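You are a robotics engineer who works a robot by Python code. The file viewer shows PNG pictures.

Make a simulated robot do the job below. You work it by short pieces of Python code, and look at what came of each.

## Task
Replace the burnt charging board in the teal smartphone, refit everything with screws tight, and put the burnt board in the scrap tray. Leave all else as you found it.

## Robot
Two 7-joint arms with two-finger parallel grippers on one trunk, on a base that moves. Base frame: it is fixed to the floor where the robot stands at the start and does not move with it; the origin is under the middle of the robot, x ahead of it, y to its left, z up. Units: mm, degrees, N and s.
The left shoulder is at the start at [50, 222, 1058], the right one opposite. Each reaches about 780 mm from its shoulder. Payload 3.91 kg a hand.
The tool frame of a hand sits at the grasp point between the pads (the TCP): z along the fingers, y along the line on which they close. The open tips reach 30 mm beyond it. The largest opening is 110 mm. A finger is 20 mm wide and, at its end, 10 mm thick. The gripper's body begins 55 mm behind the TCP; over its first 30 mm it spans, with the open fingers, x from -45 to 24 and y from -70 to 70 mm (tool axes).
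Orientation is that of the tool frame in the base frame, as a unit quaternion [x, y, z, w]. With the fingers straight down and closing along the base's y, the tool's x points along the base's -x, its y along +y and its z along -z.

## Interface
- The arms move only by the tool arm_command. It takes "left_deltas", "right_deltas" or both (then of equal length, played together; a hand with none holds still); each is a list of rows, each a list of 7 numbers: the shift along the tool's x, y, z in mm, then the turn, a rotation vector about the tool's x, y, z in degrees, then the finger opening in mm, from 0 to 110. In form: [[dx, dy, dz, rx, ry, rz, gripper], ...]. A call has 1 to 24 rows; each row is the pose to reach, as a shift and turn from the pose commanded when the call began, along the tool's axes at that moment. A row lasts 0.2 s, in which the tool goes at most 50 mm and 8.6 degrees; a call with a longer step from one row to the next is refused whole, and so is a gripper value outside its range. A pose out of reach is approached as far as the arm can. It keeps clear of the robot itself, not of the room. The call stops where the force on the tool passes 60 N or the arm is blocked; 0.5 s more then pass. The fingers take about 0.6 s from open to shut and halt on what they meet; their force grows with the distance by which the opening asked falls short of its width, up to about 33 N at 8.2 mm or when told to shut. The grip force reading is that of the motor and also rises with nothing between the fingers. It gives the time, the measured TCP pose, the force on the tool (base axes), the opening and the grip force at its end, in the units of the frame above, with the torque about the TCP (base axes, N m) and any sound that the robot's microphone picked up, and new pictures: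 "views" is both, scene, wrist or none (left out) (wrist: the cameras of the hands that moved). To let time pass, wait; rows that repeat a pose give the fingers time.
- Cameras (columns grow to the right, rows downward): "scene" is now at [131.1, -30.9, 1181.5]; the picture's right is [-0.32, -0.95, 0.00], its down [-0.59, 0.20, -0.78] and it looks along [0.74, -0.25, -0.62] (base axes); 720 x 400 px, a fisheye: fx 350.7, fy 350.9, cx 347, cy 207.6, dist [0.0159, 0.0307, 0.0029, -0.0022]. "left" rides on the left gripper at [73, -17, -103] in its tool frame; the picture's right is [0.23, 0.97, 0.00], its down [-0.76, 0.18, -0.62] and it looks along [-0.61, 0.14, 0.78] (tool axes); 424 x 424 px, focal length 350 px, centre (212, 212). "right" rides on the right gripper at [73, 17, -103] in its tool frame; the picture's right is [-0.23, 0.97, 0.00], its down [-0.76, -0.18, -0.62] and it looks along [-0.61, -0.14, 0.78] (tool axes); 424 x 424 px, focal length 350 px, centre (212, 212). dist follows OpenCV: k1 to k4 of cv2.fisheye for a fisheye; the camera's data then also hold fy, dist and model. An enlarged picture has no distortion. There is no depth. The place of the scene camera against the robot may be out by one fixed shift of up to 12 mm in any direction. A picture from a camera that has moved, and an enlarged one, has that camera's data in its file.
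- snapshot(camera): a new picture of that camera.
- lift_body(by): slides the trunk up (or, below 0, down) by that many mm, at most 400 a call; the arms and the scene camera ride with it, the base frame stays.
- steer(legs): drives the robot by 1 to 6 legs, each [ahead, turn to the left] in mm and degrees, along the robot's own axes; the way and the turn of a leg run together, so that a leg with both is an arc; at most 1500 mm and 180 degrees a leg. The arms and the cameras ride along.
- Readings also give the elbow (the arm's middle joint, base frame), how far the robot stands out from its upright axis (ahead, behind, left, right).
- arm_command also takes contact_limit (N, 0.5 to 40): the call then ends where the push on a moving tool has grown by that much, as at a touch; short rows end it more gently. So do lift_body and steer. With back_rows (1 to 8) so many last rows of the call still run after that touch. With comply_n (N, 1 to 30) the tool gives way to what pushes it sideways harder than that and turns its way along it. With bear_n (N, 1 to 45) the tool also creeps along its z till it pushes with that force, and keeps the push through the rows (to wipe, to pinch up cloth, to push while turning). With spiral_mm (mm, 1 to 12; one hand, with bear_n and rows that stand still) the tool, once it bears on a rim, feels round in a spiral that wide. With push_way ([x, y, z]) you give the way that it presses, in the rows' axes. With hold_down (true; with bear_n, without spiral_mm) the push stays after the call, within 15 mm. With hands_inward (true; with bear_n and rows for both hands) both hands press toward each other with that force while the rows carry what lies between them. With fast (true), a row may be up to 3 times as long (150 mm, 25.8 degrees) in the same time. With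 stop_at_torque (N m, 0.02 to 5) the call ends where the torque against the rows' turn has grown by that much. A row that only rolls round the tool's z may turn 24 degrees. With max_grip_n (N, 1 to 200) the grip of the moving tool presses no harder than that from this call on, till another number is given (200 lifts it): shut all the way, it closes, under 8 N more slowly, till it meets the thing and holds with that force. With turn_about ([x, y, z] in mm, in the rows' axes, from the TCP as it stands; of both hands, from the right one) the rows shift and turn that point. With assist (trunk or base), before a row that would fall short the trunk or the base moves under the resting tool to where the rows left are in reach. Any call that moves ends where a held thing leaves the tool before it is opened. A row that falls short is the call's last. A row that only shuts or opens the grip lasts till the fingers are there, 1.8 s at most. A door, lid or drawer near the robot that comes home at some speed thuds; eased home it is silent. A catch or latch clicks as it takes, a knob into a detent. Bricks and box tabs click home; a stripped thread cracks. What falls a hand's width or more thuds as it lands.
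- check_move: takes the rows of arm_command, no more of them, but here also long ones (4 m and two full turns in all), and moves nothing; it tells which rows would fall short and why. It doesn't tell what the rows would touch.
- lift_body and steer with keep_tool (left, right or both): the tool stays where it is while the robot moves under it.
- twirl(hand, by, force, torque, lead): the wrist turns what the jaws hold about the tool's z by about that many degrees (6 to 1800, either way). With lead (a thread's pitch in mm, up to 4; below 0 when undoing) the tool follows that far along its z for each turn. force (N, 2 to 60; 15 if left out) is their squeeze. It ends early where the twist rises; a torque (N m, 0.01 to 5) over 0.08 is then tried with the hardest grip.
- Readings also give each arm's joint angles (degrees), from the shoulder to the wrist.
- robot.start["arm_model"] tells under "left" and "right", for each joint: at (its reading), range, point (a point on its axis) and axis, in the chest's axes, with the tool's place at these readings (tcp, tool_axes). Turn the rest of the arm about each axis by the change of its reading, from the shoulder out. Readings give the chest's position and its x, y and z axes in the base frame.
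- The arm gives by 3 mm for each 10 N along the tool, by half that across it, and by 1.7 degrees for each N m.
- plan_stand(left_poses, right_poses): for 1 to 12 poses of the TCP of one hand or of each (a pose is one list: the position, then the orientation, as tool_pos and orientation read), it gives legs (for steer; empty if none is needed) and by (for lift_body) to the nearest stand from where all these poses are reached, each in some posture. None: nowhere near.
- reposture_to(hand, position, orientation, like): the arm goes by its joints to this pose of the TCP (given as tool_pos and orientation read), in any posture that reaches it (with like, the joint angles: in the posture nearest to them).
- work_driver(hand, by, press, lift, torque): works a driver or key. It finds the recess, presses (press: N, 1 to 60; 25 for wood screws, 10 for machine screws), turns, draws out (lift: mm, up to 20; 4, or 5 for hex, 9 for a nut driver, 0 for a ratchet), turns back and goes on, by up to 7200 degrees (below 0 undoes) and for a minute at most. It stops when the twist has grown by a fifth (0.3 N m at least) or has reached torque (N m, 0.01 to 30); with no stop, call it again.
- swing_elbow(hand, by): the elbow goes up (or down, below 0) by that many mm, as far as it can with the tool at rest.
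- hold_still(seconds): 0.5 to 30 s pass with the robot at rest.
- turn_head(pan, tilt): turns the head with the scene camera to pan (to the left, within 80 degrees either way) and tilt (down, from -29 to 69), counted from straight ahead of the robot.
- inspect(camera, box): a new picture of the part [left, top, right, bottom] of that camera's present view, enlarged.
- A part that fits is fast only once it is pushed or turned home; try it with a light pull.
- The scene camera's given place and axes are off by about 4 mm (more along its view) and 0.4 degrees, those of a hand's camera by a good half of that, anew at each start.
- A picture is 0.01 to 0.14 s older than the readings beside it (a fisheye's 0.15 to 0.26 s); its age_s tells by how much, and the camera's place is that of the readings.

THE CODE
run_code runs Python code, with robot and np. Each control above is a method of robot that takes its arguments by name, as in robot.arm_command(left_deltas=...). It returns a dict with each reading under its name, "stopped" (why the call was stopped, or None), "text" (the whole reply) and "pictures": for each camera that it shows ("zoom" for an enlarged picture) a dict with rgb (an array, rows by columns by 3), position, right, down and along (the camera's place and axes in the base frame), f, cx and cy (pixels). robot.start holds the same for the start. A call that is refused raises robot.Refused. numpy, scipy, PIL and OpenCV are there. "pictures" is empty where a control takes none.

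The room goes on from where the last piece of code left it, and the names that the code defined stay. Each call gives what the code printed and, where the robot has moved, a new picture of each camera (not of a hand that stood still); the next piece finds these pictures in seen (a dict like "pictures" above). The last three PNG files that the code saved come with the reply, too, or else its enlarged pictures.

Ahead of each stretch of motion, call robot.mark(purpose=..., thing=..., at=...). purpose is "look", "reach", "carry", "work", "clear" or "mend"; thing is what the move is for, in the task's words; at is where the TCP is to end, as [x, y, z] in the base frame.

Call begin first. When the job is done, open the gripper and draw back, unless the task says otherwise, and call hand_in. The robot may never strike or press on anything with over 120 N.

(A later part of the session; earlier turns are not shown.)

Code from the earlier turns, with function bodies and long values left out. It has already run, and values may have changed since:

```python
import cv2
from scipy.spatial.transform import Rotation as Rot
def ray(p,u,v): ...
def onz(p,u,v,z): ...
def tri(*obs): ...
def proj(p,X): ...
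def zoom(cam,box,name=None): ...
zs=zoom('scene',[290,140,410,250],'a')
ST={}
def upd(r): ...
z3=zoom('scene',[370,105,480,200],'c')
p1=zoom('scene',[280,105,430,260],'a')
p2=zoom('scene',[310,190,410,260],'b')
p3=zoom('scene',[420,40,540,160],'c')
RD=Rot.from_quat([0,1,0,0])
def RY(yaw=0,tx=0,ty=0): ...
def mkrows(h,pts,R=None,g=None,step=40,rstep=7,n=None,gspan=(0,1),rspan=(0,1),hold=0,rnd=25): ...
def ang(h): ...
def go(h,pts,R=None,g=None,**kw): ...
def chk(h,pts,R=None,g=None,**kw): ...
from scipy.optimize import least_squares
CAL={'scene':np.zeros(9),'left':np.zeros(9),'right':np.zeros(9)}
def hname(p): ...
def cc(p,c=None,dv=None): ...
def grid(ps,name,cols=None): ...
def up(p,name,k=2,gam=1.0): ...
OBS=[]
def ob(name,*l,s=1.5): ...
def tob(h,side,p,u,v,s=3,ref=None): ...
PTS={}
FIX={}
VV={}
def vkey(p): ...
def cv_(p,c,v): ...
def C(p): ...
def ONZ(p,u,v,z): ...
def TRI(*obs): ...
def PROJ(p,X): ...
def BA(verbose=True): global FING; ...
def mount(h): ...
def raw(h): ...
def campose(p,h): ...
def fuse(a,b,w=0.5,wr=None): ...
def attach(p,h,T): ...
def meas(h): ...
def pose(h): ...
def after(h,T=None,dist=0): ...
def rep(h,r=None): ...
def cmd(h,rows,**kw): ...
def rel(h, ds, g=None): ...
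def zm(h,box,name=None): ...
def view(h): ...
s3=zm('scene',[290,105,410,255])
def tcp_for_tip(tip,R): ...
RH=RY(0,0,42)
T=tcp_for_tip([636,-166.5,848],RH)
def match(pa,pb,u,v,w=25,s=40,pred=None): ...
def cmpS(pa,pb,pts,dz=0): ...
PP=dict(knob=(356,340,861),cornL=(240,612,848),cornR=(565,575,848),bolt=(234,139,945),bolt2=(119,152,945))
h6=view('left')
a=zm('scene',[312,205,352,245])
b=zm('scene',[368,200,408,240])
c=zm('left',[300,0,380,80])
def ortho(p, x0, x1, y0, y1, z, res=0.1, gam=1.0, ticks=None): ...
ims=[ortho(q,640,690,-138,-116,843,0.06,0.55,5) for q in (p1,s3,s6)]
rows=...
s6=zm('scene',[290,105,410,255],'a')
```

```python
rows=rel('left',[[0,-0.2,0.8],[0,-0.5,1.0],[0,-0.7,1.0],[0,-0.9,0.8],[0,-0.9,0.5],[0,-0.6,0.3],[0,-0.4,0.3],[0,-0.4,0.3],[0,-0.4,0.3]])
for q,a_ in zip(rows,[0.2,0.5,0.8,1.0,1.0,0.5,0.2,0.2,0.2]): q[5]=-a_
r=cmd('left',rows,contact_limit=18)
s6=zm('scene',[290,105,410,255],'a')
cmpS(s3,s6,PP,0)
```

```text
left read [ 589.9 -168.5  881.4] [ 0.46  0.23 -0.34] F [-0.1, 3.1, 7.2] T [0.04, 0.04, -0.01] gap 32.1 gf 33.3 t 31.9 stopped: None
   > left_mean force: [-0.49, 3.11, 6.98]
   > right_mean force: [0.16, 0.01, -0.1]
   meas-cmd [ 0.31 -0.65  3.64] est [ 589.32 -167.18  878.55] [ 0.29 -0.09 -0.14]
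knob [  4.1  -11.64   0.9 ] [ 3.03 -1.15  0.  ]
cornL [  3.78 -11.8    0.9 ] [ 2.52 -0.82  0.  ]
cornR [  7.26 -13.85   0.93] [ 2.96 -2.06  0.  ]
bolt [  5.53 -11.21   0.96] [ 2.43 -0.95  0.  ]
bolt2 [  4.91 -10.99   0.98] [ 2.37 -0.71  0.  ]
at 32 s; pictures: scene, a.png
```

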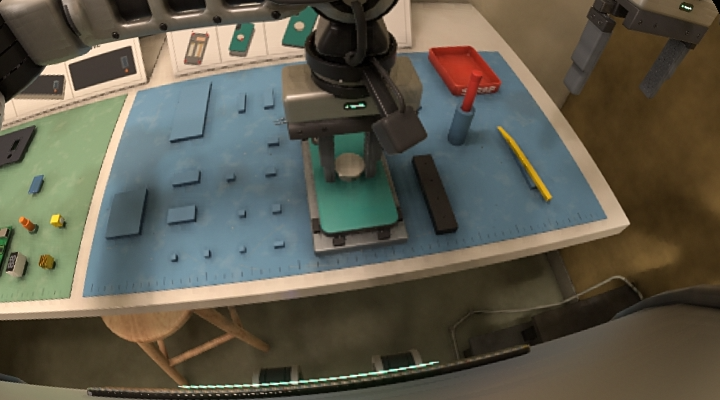

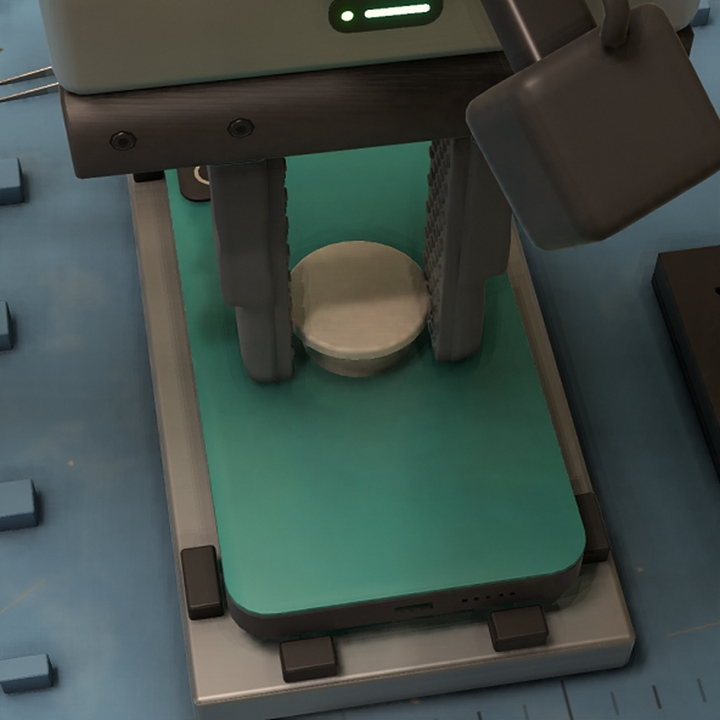

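```python
h7=view('left')
for n,(u,v) in dict(lens=(239,262),knob=(212,170),knob2=(212,135),edge=(368,10),blk1=(391,131),blk2=(350,218),blkR=(30,148)).items():
    m=match(h6,h7,u,max(v,9),8,8);print(n,np.array(m)-[u,max(v,9),0])
print(PROJ(h6,[647.7,-139,855.7])-PROJ(h6,[647.7,-139,854.7]))
a2=zm('scene',[312,205,352,245]);b2=zm('scene',[368,200,408,240])
grid([ortho(q,505,555,-165,-116,843,0.07,0.55,5) for q in (s3,a2)],'a')
grid([ortho(q,505,555,-219,-170,843,0.07,0.55,5) for q in (s3,b2)],'b')
```

```text
lens [ 0.13 -3.8   0.95]
knob [ 8.   -0.34  0.99]
knob2 [2.01 0.87 0.99]
edge [ 4.61 -2.    0.92]
blk1 [ 3.54 -0.07  0.98]
blk2 [1.46 0.99 0.99]
blkR [-3.26 -0.86  0.98]
[0.11 1.37]
at 32 s; pictures: a.png, b.png
```

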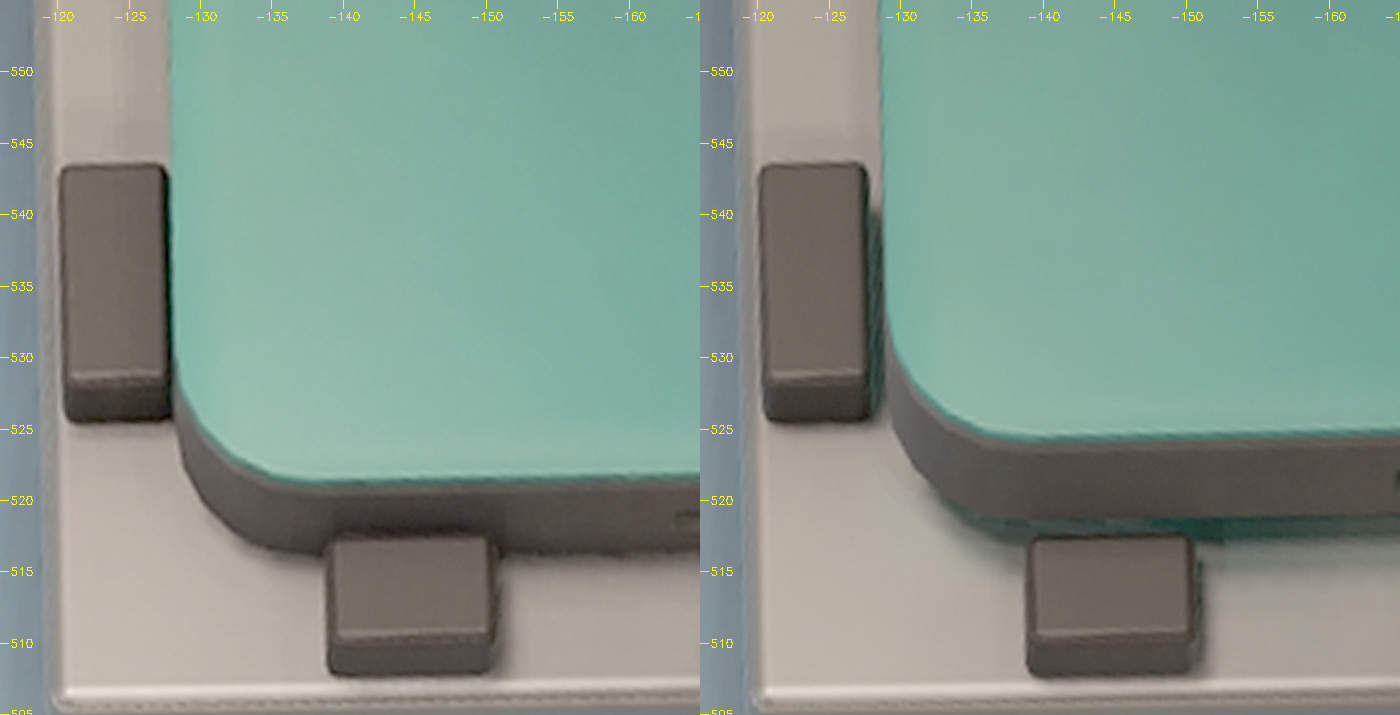

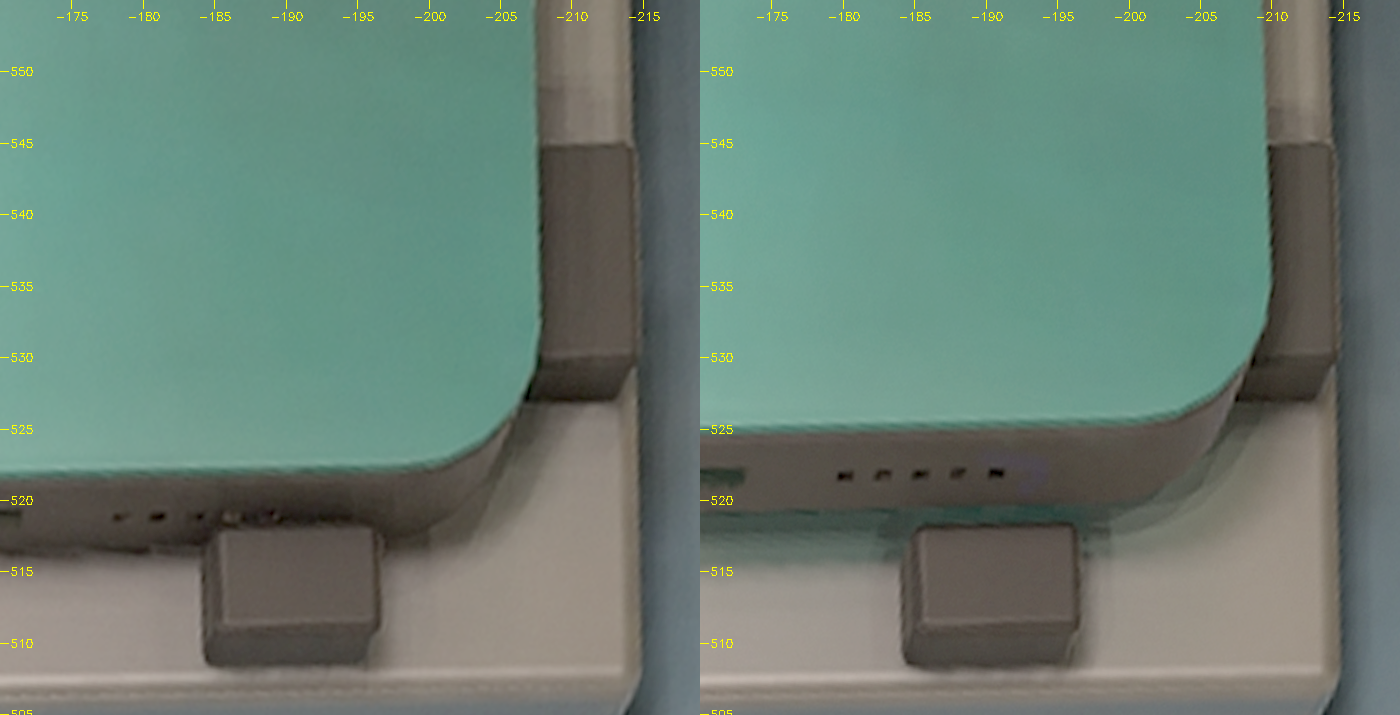

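```python
ys=np.linspace(0,1.5,12);ds=[[0,0,-1.0],[0,0,-2.0]]+[[0,y,-2.0] for y in ys[1:]]+[[0,1.0,-1.2],[0,0.6,-0.3],[0,0.6,-0.3],[0,0.6,-0.3]]
rows=rel('left',ds)
for q,a_ in zip(rows,[0,0]+list(np.linspace(0,0.7,12)[1:])+[0.5,0.3,0.3,0.3]): q[5]=float(a_)
r=cmd('left',rows)
s6=zm('scene',[290,105,410,255],'a')
cmpS(s3,s6,PP,0)
```

```text
left read [ 590.  -168.5  881.4] [ 0.11  0.   -0.46] F [-0.8, 1.6, 7.1] T [0.03, 0.04, 0.17] gap 32.1 gf 33.4 t 35.4 stopped: None
   > left_mean force: [-0.73, 0.16, 6.74]
   > right_mean force: [0.13, -0.46, 0.04]
   meas-cmd [ 0.5  -1.43  3.58] est [ 589.32 -166.58  878.25] [-0.01 -0.09 -0.14]
knob [  3.94 -11.91   0.9 ] [ 3.11 -1.26  0.  ]
cornL [  2.44 -13.13   0.89] [ 2.88 -0.71  0.  ]
cornR [  6.26 -13.92   0.92] [ 3.   -1.98  0.  ]
bolt [  3.88 -11.1    0.98] [ 2.44 -0.81  0.  ]
bolt2 [  3.12 -11.01   0.98] [ 2.42 -0.55  0.  ]
at 35 s; pictures: scene, a.png
```

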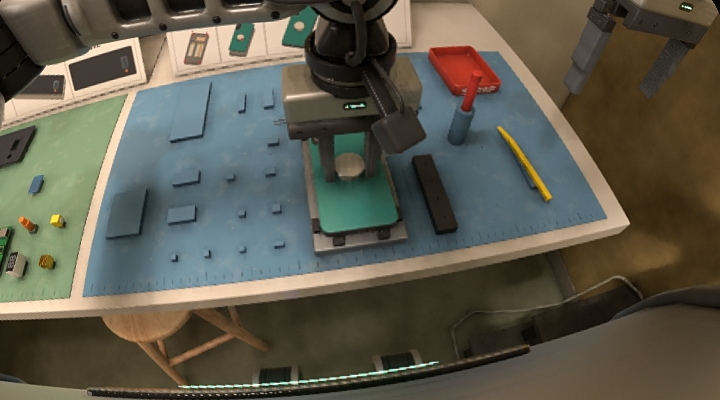

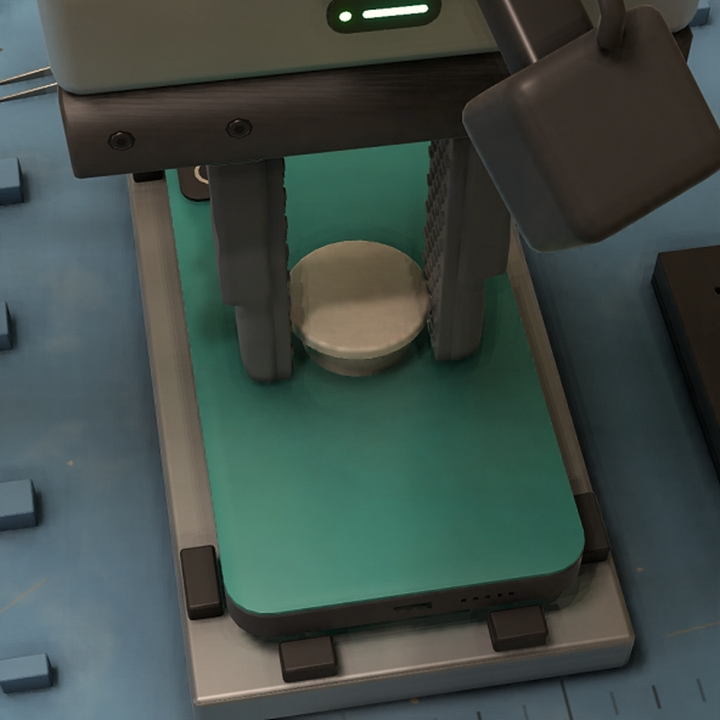

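```python
ys=np.linspace(0.3,1.3,10);ds=[[0,y,-0.3] for y in ys]+[[0,1.3,-0.3]]*2
rows=rel('left',ds)
for q,a_ in zip(rows,list(np.linspace(0.1,0.4,10))+[0.4]*2): q[5]=float(a_)
r=cmd('left',rows)
s6=zm('scene',[290,105,410,255],'a')
cmpS(s3,s6,PP,0)
```

```text
left read [ 590.  -168.2  881.4] [ 0.   -0.11 -0.11] F [0.7, -2.9, 7.5] T [0.07, 0.07, 0.21] gap 32.1 gf 33.2 t 37.9 stopped: None
   > left_mean force: [1.13, -2.89, 6.47]
   > right_mean force: [0.23, -0.41, 0.23]
   meas-cmd [ 0.54 -2.68  3.94] est [ 589.32 -165.28  877.95] [-0.41 -0.09 -0.14]
knob [  1.67 -11.63   0.9 ] [ 3.1  -0.93  0.  ]
cornL [ -0.19 -11.55   0.87] [ 2.6 -0.3  0. ]
cornR [  3.67 -13.44   0.92] [ 2.96 -1.58  0.  ]
bolt [ -0.29 -11.22   0.97] [ 2.59 -0.3   0.  ]
bolt2 [ -1.19 -11.24   0.98] [ 2.61 -0.02  0.  ]
at 38 s; pictures: scene, a.png
```

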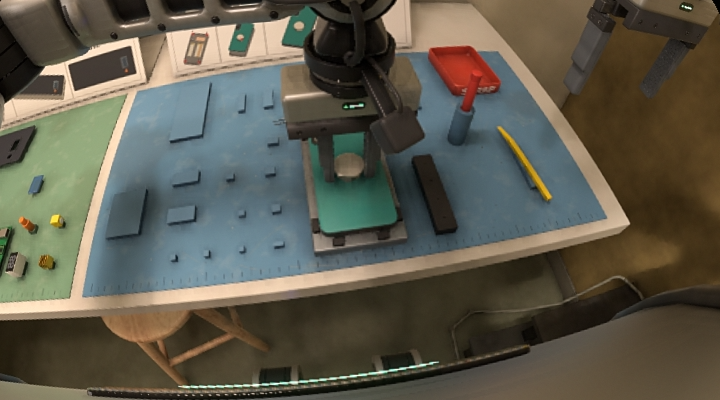

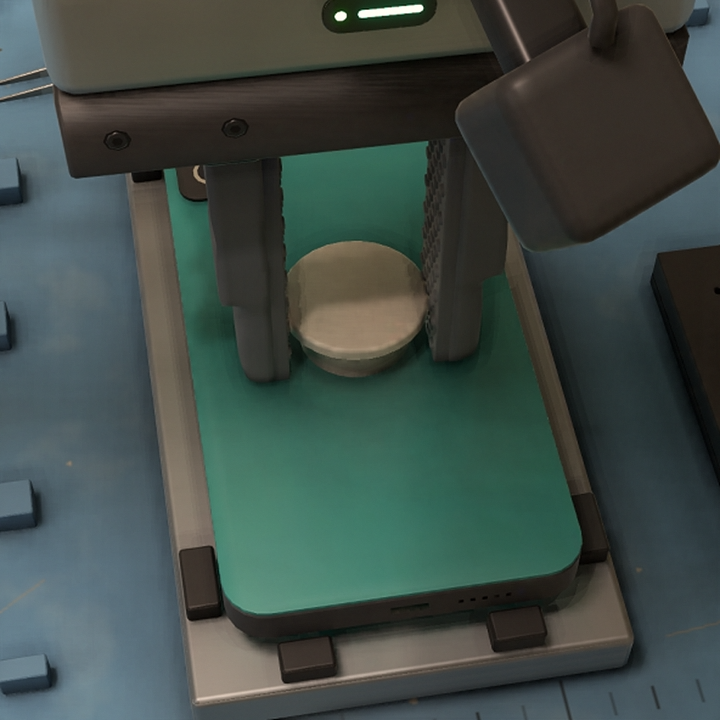

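```python
ds=[[0,-0.6,0.6],[0.3,-1.0,1.4],[0.9,-1.0,1.6],[1.5,-1.0,1.6],[2.0,-1.0,1.4],[2.2,-1.0,0.8],[2.2,-1.0,0.2],[1.8,-1.0,-0.2],[1.0,-1.0,-0.2],[0.6,-1.0,-0.2],[0.6,-1.0,-0.2],[0.6,-1.0,-0.2]]
rows=rel('left',ds)
for i,q in enumerate(rows): q[5]=-0.5*min(1,(i+1)/2)
r=cmd('left',rows)
s6=zm('scene',[290,105,410,255],'a')
cmpS(s3,s6,PP,0)
```

```text
left read [ 590.6 -167.4  878.7] [ 0.11  0.   -0.11] F [-0.1, -0.1, 0.3] T [0.01, 0.01, -0.01] gap 32.1 gf 33.1 t 40.4 stopped: None
   > left_mean force: [-0.45, 0.18, 0.26]
   > right_mean force: [0.18, 0.07, -0.39]
   meas-cmd [ 0.35 -0.96  1.09] est [ 590.11 -166.81  878.35] [ 0.1  -0.04 -0.2 ]
knob [ 1.42 -1.38  0.89] [ 0.21 -0.38  0.  ]
cornL [ 0.43 -2.23  0.99] [ 0.38 -0.15  0.  ]
cornR [-0.58 -1.69  0.99] [0.28 0.03 0.  ]
bolt [0.33 1.78 0.95] [-0.57 -0.01  0.  ]
bolt2 [1.07 1.37 0.97] [-0.49 -0.16  0.  ]
at 40 s; pictures: scene, left, a.png
```

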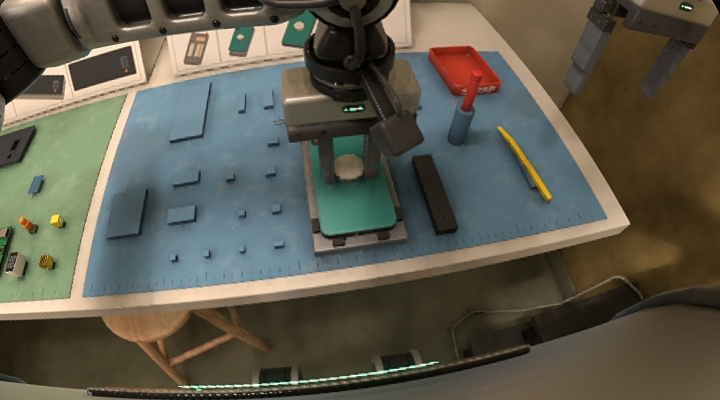

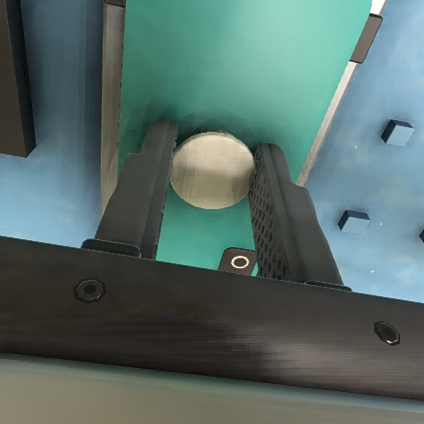

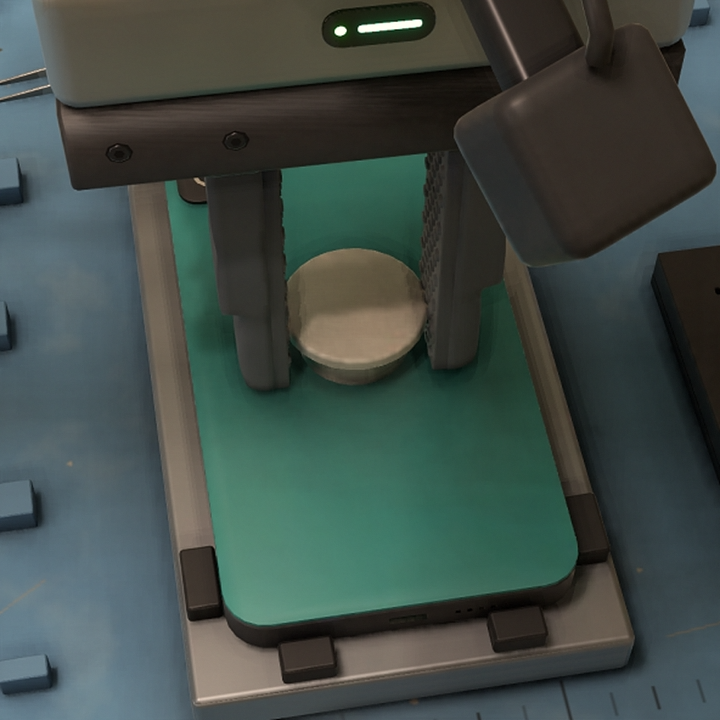

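```python
AM=robot.start['arm_model']
def FK(h,q,full=False):
    m=AM[h];T=np.eye(4);pts=[]
    for i in range(7):
        a=np.array(m['axis'][i]);a=a/np.linalg.norm(a);p=np.array(m['point'][i])
        pts.append(T[:3,:3]@p+T[:3,3])
        R=Rot.from_rotvec(a*np.radians(q[i]-m['at'][i])).as_matrix()
        E=np.eye(4);E[:3,:3]=R;E[:3,3]=p-R@p;T=T@E
    Rc=np.array(ST['chest axes']).T;c=np.array(ST['chest position'])
    pos=c+Rc@(T[:3,:3]@np.array(m['tcp'])+T[:3,3]);R=Rot.from_matrix(Rc@T[:3,:3]@np.array(m['tool_axes']).T)
    if full: return pos,R,[c+Rc@p for p in pts]
    return pos,R
print(FK('right',ST['right_joint angles'])[0],FK('left',ST['left_joint angles'])[0])
def IK(h,p,R,q0,w=0.02):
    rg=np.array(AM[h]['range'])
    def f(q):
        a,b=FK(h,q);return np.r_[a-p,3*(R.inv()*b).as_rotvec(degrees=True),w*(q-q0)]
    s=least_squares(f,np.clip(q0,rg[:,0]+3.1,rg[:,1]-3.1),bounds=(rg[:,0]+3,rg[:,1]-3))
    return s.x,np.linalg.norm(s.fun[:6])
def sols(h,p,R,n=40):
    rg=np.array(AM[h]['range']);out=[];rs=np.random.RandomState(0)
    for i in range(n):
        q,e=IK(h,np.array(p,float),R,rs.uniform(rg[:,0]+4,rg[:,1]-4),0.003)
        if e<1 and all(np.abs(q-o).max()>15 for o in out): out.append(q)
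    for q in sorted(out,key=lambda q:q[0]): print(np.round(q),'elbow',np.round(FK(h,q,True)[2][3]))
print('hold');sols('right',T,RH)
print('driver');sols('right',[650,-321,935],RY(0),25)
```

```text
[ 579.79 -450.14  998.47] [ 590.52 -167.67  878.21]
hold
[  84.   11.  -89.   64.  120. -112.   59.] elbow [ 593. -383. 1025.]
[  84.   11.  -89.   64.  -60.  112. -121.] elbow [ 593. -383. 1025.]
[  96.    9. -111.   64.  -43.  102. -129.] elbow [ 594. -374. 1079.]
[ 108.    1. -135.   64.  -22.   95. -142.] elbow [ 586. -338. 1133.]
driver
[-63. 131.  71. 112. 107. -85.  59.] elbow [ 486. -558. 1143.]
[-46. 138.  49. 112. 117. -72.  54.] elbow [ 472. -534. 1204.]
[ -39.  144.   39.  112.  -56.   65. -131.] elbow [ 463. -510. 1238.]
[  78.   46.  -61.  112.   90. -112.   63.] elbow [ 511. -550. 1017.]
[  78.   46.  -61.  112.  -90.  112. -117.] elbow [ 511. -550. 1017.]
[ 106.   51.  -95.  112.  -78.   93. -119.] elbow [ 493. -563. 1107.]
[ 143.   34. -144.  112.  -54.   63. -133.] elbow [ 461. -503. 1246.]
at 40 s; pictures: none, as the robot has not moved
```

```python
q0=np.array(ST['right_joint angles'])
for tgt,th in(([725,-260,985],35),([715,-200,950],42)):
    q1,e=IK('right',np.array(tgt,float),RY(0,0,th),np.array([100,15,-110,70,-45,100,-128.]));print(q1,e)
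    for s in np.linspace(0,1,9):
        p,R,J=FK('right',q0+(q1-q0)*s,True);print('  ',np.round(p),np.round((R*RD.inv()).as_euler('zxy',degrees=True)),'elbow',np.round(J[3]),'wrist',np.round(J[5]))
```

```text
[ 116.58    7.65 -135.5    49.42  -27.12  112.   -152.42] 0.06438952321522196
   [ 580. -450.  998.] [-1.  0.  0.] elbow [ 337. -606. 1189.] wrist [ 580. -450. 1188.]
   [ 574. -493.  974.] [-14.  18.   3.] elbow [ 307. -633. 1124.] wrist [ 582. -551. 1154.]
   [ 581. -492.  932.] [-17.  36.   7.] elbow [ 315. -641. 1053.] wrist [ 600. -604. 1084.]
   [ 602. -451.  895.] [-8. 50. 21.] elbow [ 359. -630.  997.] wrist [ 646. -596. 1010.]
   [ 627. -388.  876.] [11. 52. 42.] elbow [ 425. -600.  971.] wrist [ 707. -537.  963.]
   [ 648. -323.  875.] [22. 43. 55.] elbow [ 495. -556.  983.] wrist [ 763. -452.  955.]
   [ 667. -277.  887.] [20. 29. 55.] elbow [ 551. -501. 1029.] wrist [ 804. -369.  982.]
   [ 693. -258.  919.] [12. 14. 48.] elbow [ 578. -438. 1098.] wrist [ 828. -306. 1043.]
   [ 725. -260.  985.] [-0.  0. 35.] elbow [ 570. -373. 1174.] wrist [ 834. -260. 1141.]
[ 111.94   -3.23 -144.     43.38  -14.2   112.   -152.  ] 3.7169992932114897
   [ 580. -450.  998.] [-1.  0.  0.] elbow [ 337. -606. 1189.] wrist [ 580. -450. 1188.]
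   [ 572. -490.  965.] [-15.  21.   4.] elbow [ 309. -635. 1116.] wrist [ 586. -558. 1142.]
   [ 578. -480.  916.] [-17.  42.  12.] elbow [ 321. -640. 1038.] wrist [ 607. -607. 1055.]
   [ 598. -427.  876.] [-1. 56. 33.] elbow [ 369. -623.  977.] wrist [ 655. -585.  966.]
   [ 619. -352.  856.] [23. 55. 61.] elbow [ 440. -584.  950.] wrist [ 715. -507.  910.]
   [ 633. -280.  853.] [30. 42. 72.] elbow [ 513. -529.  962.] wrist [ 767. -408.  897.]
   [ 647. -230.  861.] [24. 28. 68.] elbow [ 568. -463. 1009.] wrist [ 803. -320.  923.]
   [ 674. -207.  887.] [12. 14. 57.] elbow [ 592. -391. 1077.] wrist [ 829. -254.  986.]
   [ 713. -200.  949.] [-0.  0. 41.] elbow [ 580. -318. 1149.] wrist [ 838. -202. 1093.]
at 40 s; pictures: none, as the robot has not moved
```

```python
def lowest(h,q):
    p,R=FK(h,q);P=p+R.apply([[x,y,z] for x,y,z in[(10,65,30),(10,-65,30),(-10,65,30),(-10,-65,30),(-45,70,-55),(-45,-70,-55),(24,70,-55),(24,-70,-55),(95,17,-100)]]);return P
for tgt in ([620,-440,1010],[660,-400,1020],[690,-350,1020],[700,-330,1040],[650,-380,1040]):
  for th in (0,15):
    for j1 in (95,115,135):
        q1,e=IK('right',np.array(tgt,float),RY(0,0,th),np.array([j1,40,-j1+5,100,-65,95,-128.]),0.01)
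        P=np.vstack([lowest('right',q0+(q1-q0)*s) for s in np.linspace(0,1,15)]);Tz=min(FK('right',q0+(q1-q0)*s)[0][2] for s in np.linspace(0,1,15))
        print(tgt,th,np.round(q1),round(e,1),'tcp min z',round(Tz),'lowest',np.round(P[P[:,2].argmin()]),'y',P[:,1].min().round(),P[:,1].max().round())
```

```text
[620, -440, 1010] 0 [ 109.   69.  -83.  111.  -74.  110. -136.] 0.0 tcp min z 972 lowest [ 583. -538.  926.] y -597.0 -370.0
[620, -440, 1010] 0 [ 127.   68. -105.  111.  -70.  103. -138.] 0.0 tcp min z 966 lowest [ 580. -531.  916.] y -595.0 -369.0
[620, -440, 1010] 0 [ 145.   65. -127.  111.  -66.   96. -141.] 0.0 tcp min z 959 lowest [ 591. -502.  905.] y -590.0 -350.0
[620, -440, 1010] 15 [ 123.   61. -106.  100.  -63.  112. -140.] 0.0 tcp min z 955 lowest [ 573. -524.  902.] y -598.0 -367.0
[620, -440, 1010] 15 [ 124.   61. -108.  100.  -62.  111. -140.] 0.0 tcp min z 954 lowest [ 574. -522.  901.] y -598.0 -365.0
[620, -440, 1010] 15 [ 139.   57. -128.  100.  -56.  104. -145.] 0.0 tcp min z 946 lowest [ 585. -490.  889.] y -592.0 -343.0
[660, -400, 1020] 0 [ 110.   58.  -86.  102.  -74.  108. -133.] 0.0 tcp min z 965 lowest [ 599. -527.  914.] y -597.0 -330.0
[660, -400, 1020] 0 [ 126.   57. -106.  102.  -68.  100. -136.] 0.0 tcp min z 960 lowest [ 607. -502.  905.] y -593.0 -328.0
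[660, -400, 1020] 0 [ 139.   53. -125.  102.  -62.   92. -140.] 0.0 tcp min z 955 lowest [ 604. -489.  897.] y -585.0 -307.0
[660, -400, 1020] 15 [ 118.   51. -101.   90.  -62.  112. -138.] 0.0 tcp min z 951 lowest [ 597. -507.  894.] y -600.0 -330.0
[660, -400, 1020] 15 [ 122.   50. -107.   90.  -60.  109. -140.] 0.0 tcp min z 949 lowest [ 600. -497.  891.] y -598.0 -327.0
[660, -400, 1020] 15 [ 134.   46. -125.   90.  -53.  102. -145.] 0.0 tcp min z 943 lowest [ 607. -464.  881.] y -589.0 -307.0
[690, -350, 1020] 0 [ 110.   47.  -88.   96.  -74.  105. -130.] 0.0 tcp min z 955 lowest [ 621. -500.  900.] y -596.0 -280.0
[690, -350, 1020] 0 [ 123.   46. -106.   96.  -67.   97. -133.] 0.0 tcp min z 953 lowest [ 628. -471.  895.] y -590.0 -279.0
[690, -350, 1020] 0 [ 134.   43. -122.   96.  -59.   88. -137.] 0.0 tcp min z 950 lowest [ 620. -462.  888.] y -583.0 -260.0
[690, -350, 1020] 15 [ 112.   41.  -95.   83.  -63.  112. -135.] 0.0 tcp min z 944 lowest [ 616. -488.  884.] y -602.0 -280.0
[690, -350, 1020] 15 [ 119.   40. -106.   83.  -58.  107. -138.] 0.0 tcp min z 941 lowest [ 620. -469.  880.] y -597.0 -280.0
[690, -350, 1020] 15 [ 129.   36. -121.   83.  -50.  100. -143.] 0.0 tcp min z 937 lowest [ 610. -463.  873.] y -589.0 -264.0
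[700, -330, 1040] 0 [ 112.   42.  -87.   91.  -73.  107. -129.] 0.0 tcp min z 960 lowest [ 614. -512.  903.] y -598.0 -260.0
[700, -330, 1040] 0 [ 124.   41. -104.   91.  -65.   98. -132.] 0.0 tcp min z 957 lowest [ 621. -486.  897.] y -590.0 -260.0
[700, -330, 1040] 0 [ 134.   38. -120.   91.  -57.   90. -137.] 0.0 tcp min z 955 lowest [ 628. -455.  892.] y -584.0 -244.0
[700, -330, 1040] 15 [ 116.   35.  -99.   77.  -60.  112. -135.] 0.0 tcp min z 947 lowest [ 611. -498.  885.] y -602.0 -260.0
[700, -330, 1040] 15 [ 120.   35. -105.   77.  -57.  109. -137.] 0.0 tcp min z 945 lowest [ 613. -487.  883.] y -598.0 -260.0
[700, -330, 1040] 15 [ 128.   32. -119.   77.  -48.  103. -142.] 0.0 tcp min z 940 lowest [ 617. -458.  876.] y -591.0 -250.0
[650, -380, 1040] 0 [ 112.   55.  -84.  103.  -71.  110. -129.] 0.0 tcp min z 974 lowest [ 597. -513.  922.] y -592.0 -310.0
[650, -380, 1040] 0 [ 127.   54. -104.  103.  -65.  101. -132.] 0.0 tcp min z 970 lowest [ 593. -507.  915.] y -588.0 -309.0
[650, -380, 1040] 0 [ 141.   51. -123.  103.  -59.   93. -137.] 0.0 tcp min z 966 lowest [ 603. -477.  906.] y -581.0 -290.0
[650, -380, 1040] 15 [ 122.   48. -102.   92.  -58.  112. -135.] 0.0 tcp min z 961 lowest [ 584. -509.  903.] y -594.0 -310.0
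[650, -380, 1040] 15 [ 124.   48. -106.   92.  -57.  110. -136.] 0.0 tcp min z 960 lowest [ 586. -504.  901.] y -593.0 -309.0
[650, -380, 1040] 15 [ 136.   44. -123.   92.  -50.  103. -141.] 0.0 tcp min z 954 lowest [ 594. -475.  892.] y -586.0 -291.0
at 40 s; pictures: none, as the robot has not moved
```

```python
tg=np.array([680,-370,1030.]);q1,e=IK('right',tg,RY(0,0,5),np.array([112,48,-88,97,-73,107,-130.]),0.01);print(q1,e)
print(min(np.linalg.norm(lowest('right',q0+(q1-q0)*s)-[650,-321,930],axis=1).min() for s in np.linspace(0,1,30)))
robot.mark(purpose='reach',thing='frame of the teal smartphone, to hold it down',at=[656,-167,870])
try:
    r=upd(robot.reposture_to(hand='right',position=tg.tolist(),orientation=RY(0,0,5).as_quat().tolist(),like=q1.tolist()))
    rep('right',r);after('right');print(ST['right_joint angles'],ST['right_elbow'],ST['left_ft_force'],ST['left_tool_pos'])
except robot.Refused as ex: print(ex)
```

```text
[ 111.46   48.45  -88.4    93.06  -70.51  110.05 -132.44] 0.00029297703572391074
45.055452516708726
right read [ 680.7 -370.  1029.8] [-0.11  0.01  5.16] F [0.1, 0.2, -0.8] T [0.0, -0.03, 0.02] gap 110.3 gf 0.0 t 45.0 stopped: None
[110.7, 48.2, -87.3, 92.5, -70.9, 110.9, -132.3] [493.6, -552.9, 1130.3] [0.3, -0.1, -0.2] [590.5, -167.4, 878.7]
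at 45 s; pictures: scene, right
```

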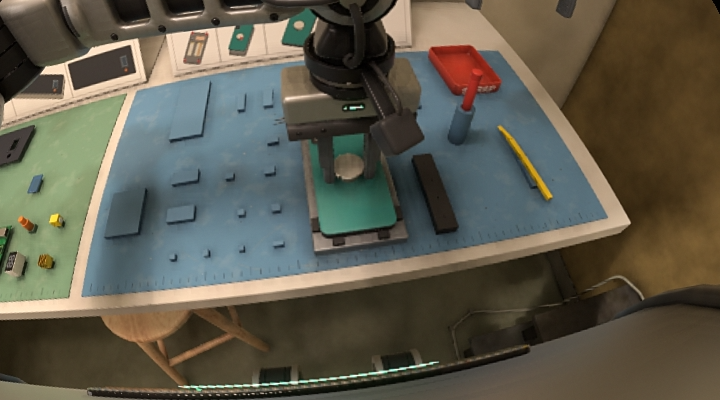

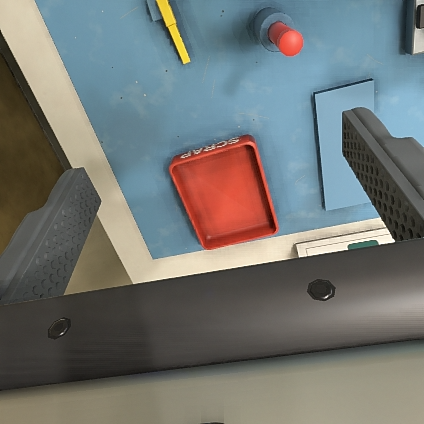

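```python
rd=zm('right',[235,0,315,80],'a');rf=view('right');sd=zm('scene',[430,60,520,150],'b')
for tipx in (636,642,648):
    T=tcp_for_tip([tipx,-166.5,848],RH)
    chk('right',[[735,-280,985],[715,-166.5,935],T],RH,92,rspan=(0,0.7))
print(ST['chest position'],sd['position'])
```

```text
every row is in reach
every row is in reach
every row is in reach
[250.6, -119.4, 1052.2] [ 366.  -131.7 1146.4]
at 45 s; pictures: scene, a.png, b.png
```

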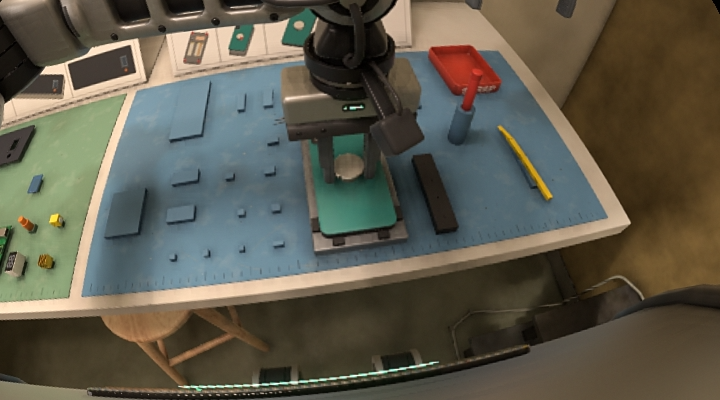

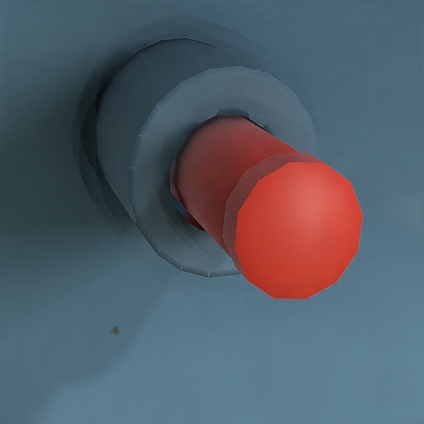

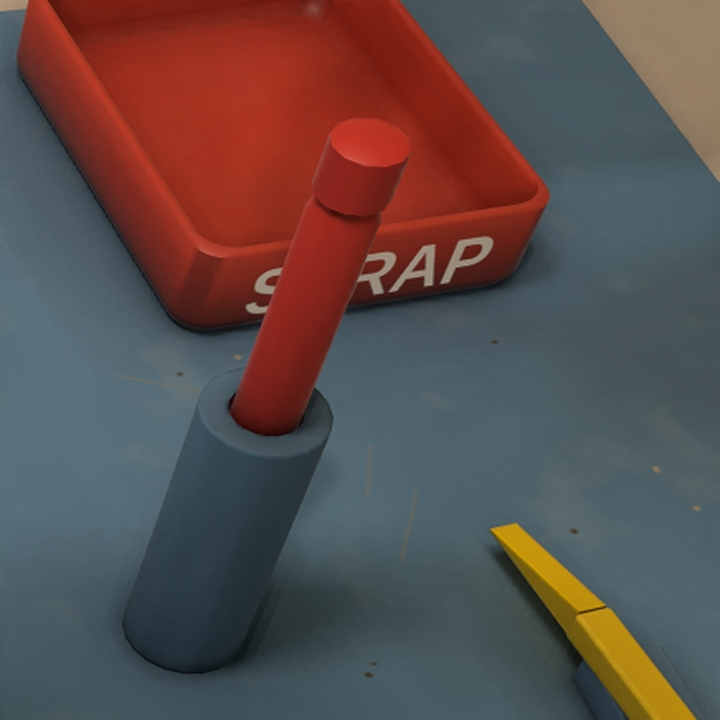

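```python
ob('drv',(rd,299,230),(sd,370,141));ob('stand',(rd,224,170),(sd,265,411),(p3,241,457),s=3)
RH=RY(0.7,0,42)
T=tcp_for_tip([639,-166.3,848],RH);print(T)
r=go('right',[[735,-280,985],[715,-166.3,935],T+[13,0,18]],RH,94,rspan=(0,0.7),step=30)
print(ST['right_joint angles'],ST['right_elbow'],ST['left_ft_force'],ST['left_tool_pos'])
ra=zm('right',[40,20,380,360],'a');sa=zm('scene',[280,80,430,230],'b')
```

```text
[ 659.07 -166.3   870.29]
right read [ 670.2 -165.9  888.5] [ 0.83 -0.07 41.73] F [-0.6, -0.6, 0.3] T [0.0, 0.04, 0.03] gap 94.4 gf 0.1 t 48.4 stopped: None
   meas-cmd [-1.15  0.6   0.21] est [ 671.42 -165.96  888.41] [ 0.79 -0.04 41.87]
[106.0, 1.8, -128.9, 58.4, -26.5, 100.6, -140.5] [586.9, -338.4, 1123.6] [0.7, -0.7, 0.7] [590.6, -167.4, 878.7]
at 48 s; pictures: scene, right, a.png, b.png
```

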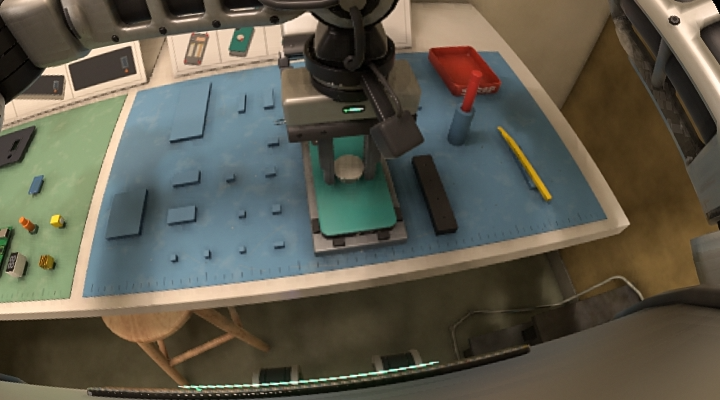

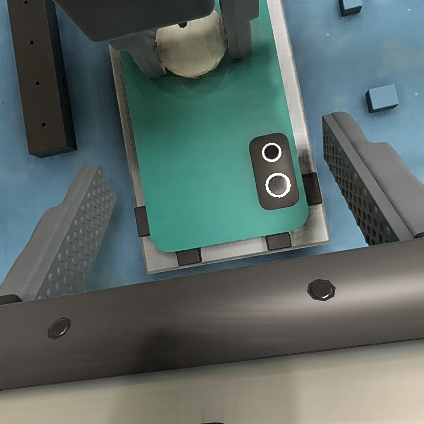

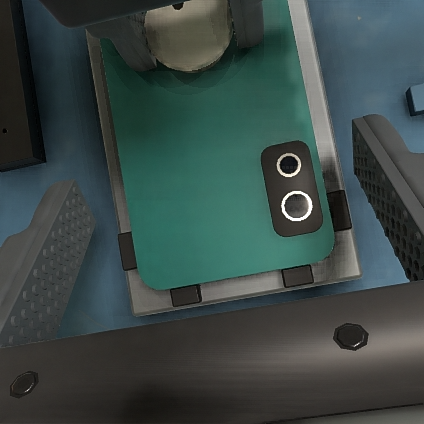

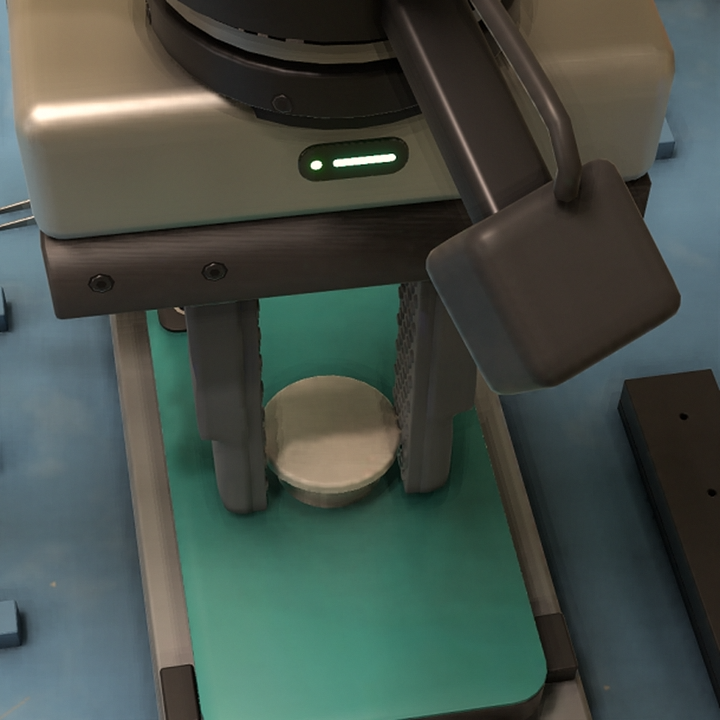

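```python
r1=zm('right',[235,125,315,205]);r2=zm('right',[0,0,120,120]);r3=zm('right',[60,145,130,215]);r4=zm('right',[305,95,375,165])
grid([r1,r2],'a');grid([r3,r4],'b')
rv=view('right')
print([ONZ(rv,u,v,933.7) for u,v in((105,42),(210,18))],[ONZ(rv,u,v,965) for u,v in((95,40),(200,15))])
```

```text
[array([ 632.33, -180.19,  933.7 ]), array([ 632.8 , -153.32,  933.7 ])] [array([ 651.92, -169.82,  965.  ]), array([ 652.09, -153.2 ,  965.  ])]
at 48 s; pictures: a.png, b.png
```

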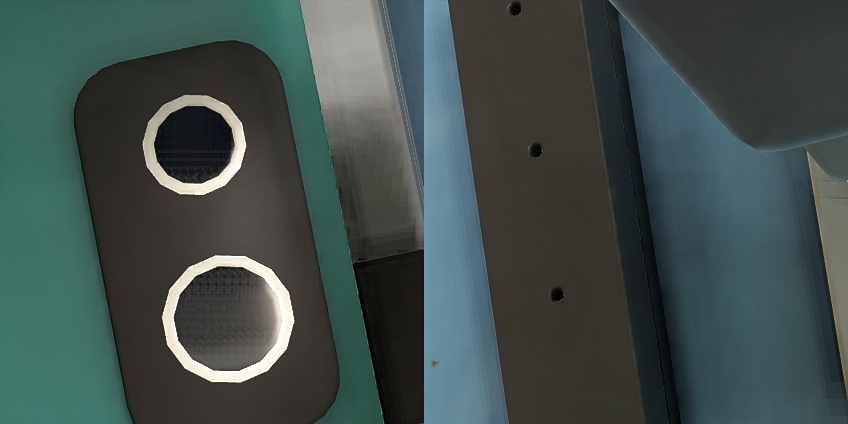

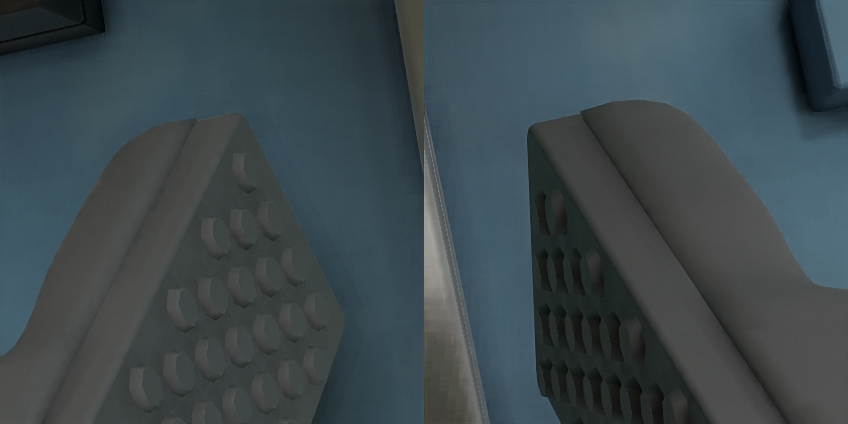

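```python
ob('lens1',(r1,228,319));ob('lens2',(r1,194,145));ob('hole4',(r2,133,294));ob('hole3',(r2,111,150));ob('hole2',(r2,90,8),(zs,634,356),(z3,161,626))
tob('right',-1,r3,241,113);tob('right',1,r4,104,126)
FIX['lens2']=(np.array([647,-139,849.2]),np.array([50,50,0.8]))
BA(['lens','hole','drv','stand','knob']);print(VV[vkey(r1)])
up({'rgb':ortho(rv,610,700,-222,-112,848,0.15,0.7,10)},'a',1)
```

```text
drv [ 651.41 -321.89  933.68] +- [1.1  0.62 1.12]
hole1 [ 529.93 -263.59  835.4 ] +- [2.18 1.05 1.89]
hole2 [ 545.77 -258.24  842.87] +- [1.32 0.84 0.97]
hole3 [ 577.12 -261.1   838.24] +- [1.1  0.58 1.11]
hole4 [ 601.79 -260.86  837.96] +- [1.18 0.59 1.16]
knob [ 589.14 -167.15  863.65] +- [1.2  0.43 1.27]
lens1 [ 665.85 -138.76  849.31] +- [0.95 0.38 0.7 ]
lens2 [ 650.11 -139.21  848.91] +- [0.93 0.38 0.63]
stand [ 652.3  -322.35  877.93] +- [1.21 0.75 1.37]
{'scene': array([ 0.83, -0.45, -3.62,  0.46, -0.29, -0.5 , -8.85,  1.89,  3.97]), 'left': array([-0.56,  0.34,  3.85,  0.05, -0.19,  0.49,  0.  ,  0.  ,  0.  ]), 'right': array([ 0.44, -1.79, -1.48, -0.21,  0.16, -0.7 ,  0.  ,  0.  ,  0.  ])} fing [ 9.47  1.1  30.21] cost 283.3111011493132
  big lens2 left(269.5, 292.5) [-1.39  1.66]
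  big hole4 right(133, 294) [-1.16 53.05]
  big hole3 right(111, 150) [ 1.33 47.06]
  big tip-1 left [0.56 2.35]
  big tip-1 right [-2.57 -5.2 ]
  big tip1 right [2.41 1.03]
[ 0.53 -0.16 -2.91  0.06 -0.11  0.96]
at 48 s; pictures: a.png
```

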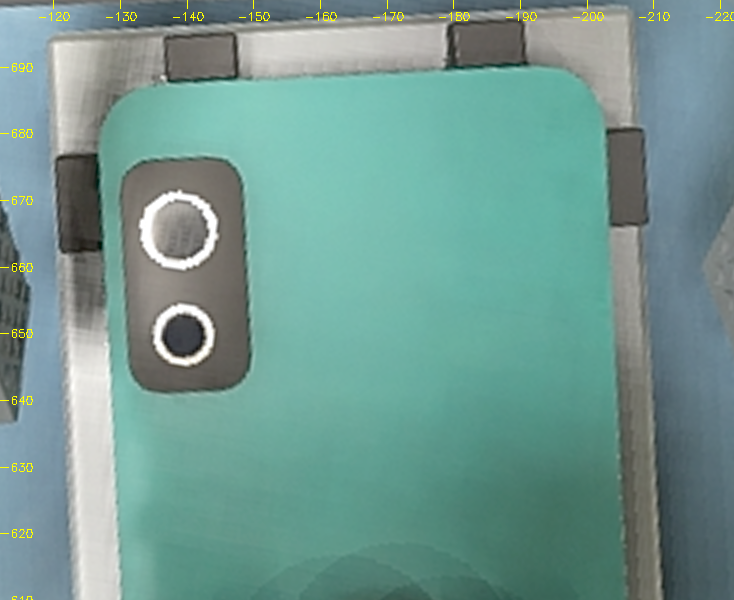

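```python
OBS[:]=[o for o in OBS if o[1] is not r2]
ob('hole3',(r2,133,294));ob('hole2',(r2,111,150));ob('hole1',(r2,90,8));ob('hole4',(ra,4.5,130),s=1)
VV.pop(vkey(r1));CAL['right'][:]=0;PTS.pop('hole2')
BA(['lens','hole','drv','stand','knob']);print(VV[vkey(r1)])
up({'rgb':ortho(rv,610,700,-222,-112,848,0.15,0.7,10)},'a',1)
```

```text
drv [ 651.35 -321.7   933.66] +- [1.05 0.59 1.05]
hole1 [ 530.48 -264.    834.86] +- [1.01 0.54 0.76]
hole2 [ 555.68 -263.66  834.71] +- [0.99 0.55 0.77]
hole3 [ 577.72 -261.21  837.22] +- [1.05 0.54 0.97]
hole4 [ 602.28 -260.9   837.43] +- [1.12 0.56 1.05]
knob [ 589.17 -167.1   863.69] +- [1.16 0.42 1.21]
lens1 [ 665.64 -138.86  849.41] +- [0.87 0.37 0.65]
lens2 [ 649.63 -139.1   849.24] +- [0.88 0.36 0.59]
stand [ 651.96 -321.97  878.18] +- [1.14 0.69 1.28]
{'scene': array([ 0.82, -0.45, -3.49,  0.46, -0.29, -0.5 , -8.83,  1.89,  3.95]), 'left': array([-0.55,  0.39,  4.08,  0.04, -0.19,  0.49,  0.  ,  0.  ,  0.  ]), 'right': array([ 0.11, -0.96, -2.21,  0.13,  0.  ,  0.04,  0.  ,  0.  ,  0.  ])} fing [ 9.49  1.1  29.93] cost 84.61817050067725
  big hole3 right(133, 294) [ -1.09 -16.86]
  big hole4 right(4.5, 130) [-1.05 -8.99]
  big tip-1 left [0.1  2.15]
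  big tip1 right [ 2.42 -0.21]
[ 0.19 -0.13  1.12 -0.09  0.04 -0.03]
at 48 s; pictures: a.png
```

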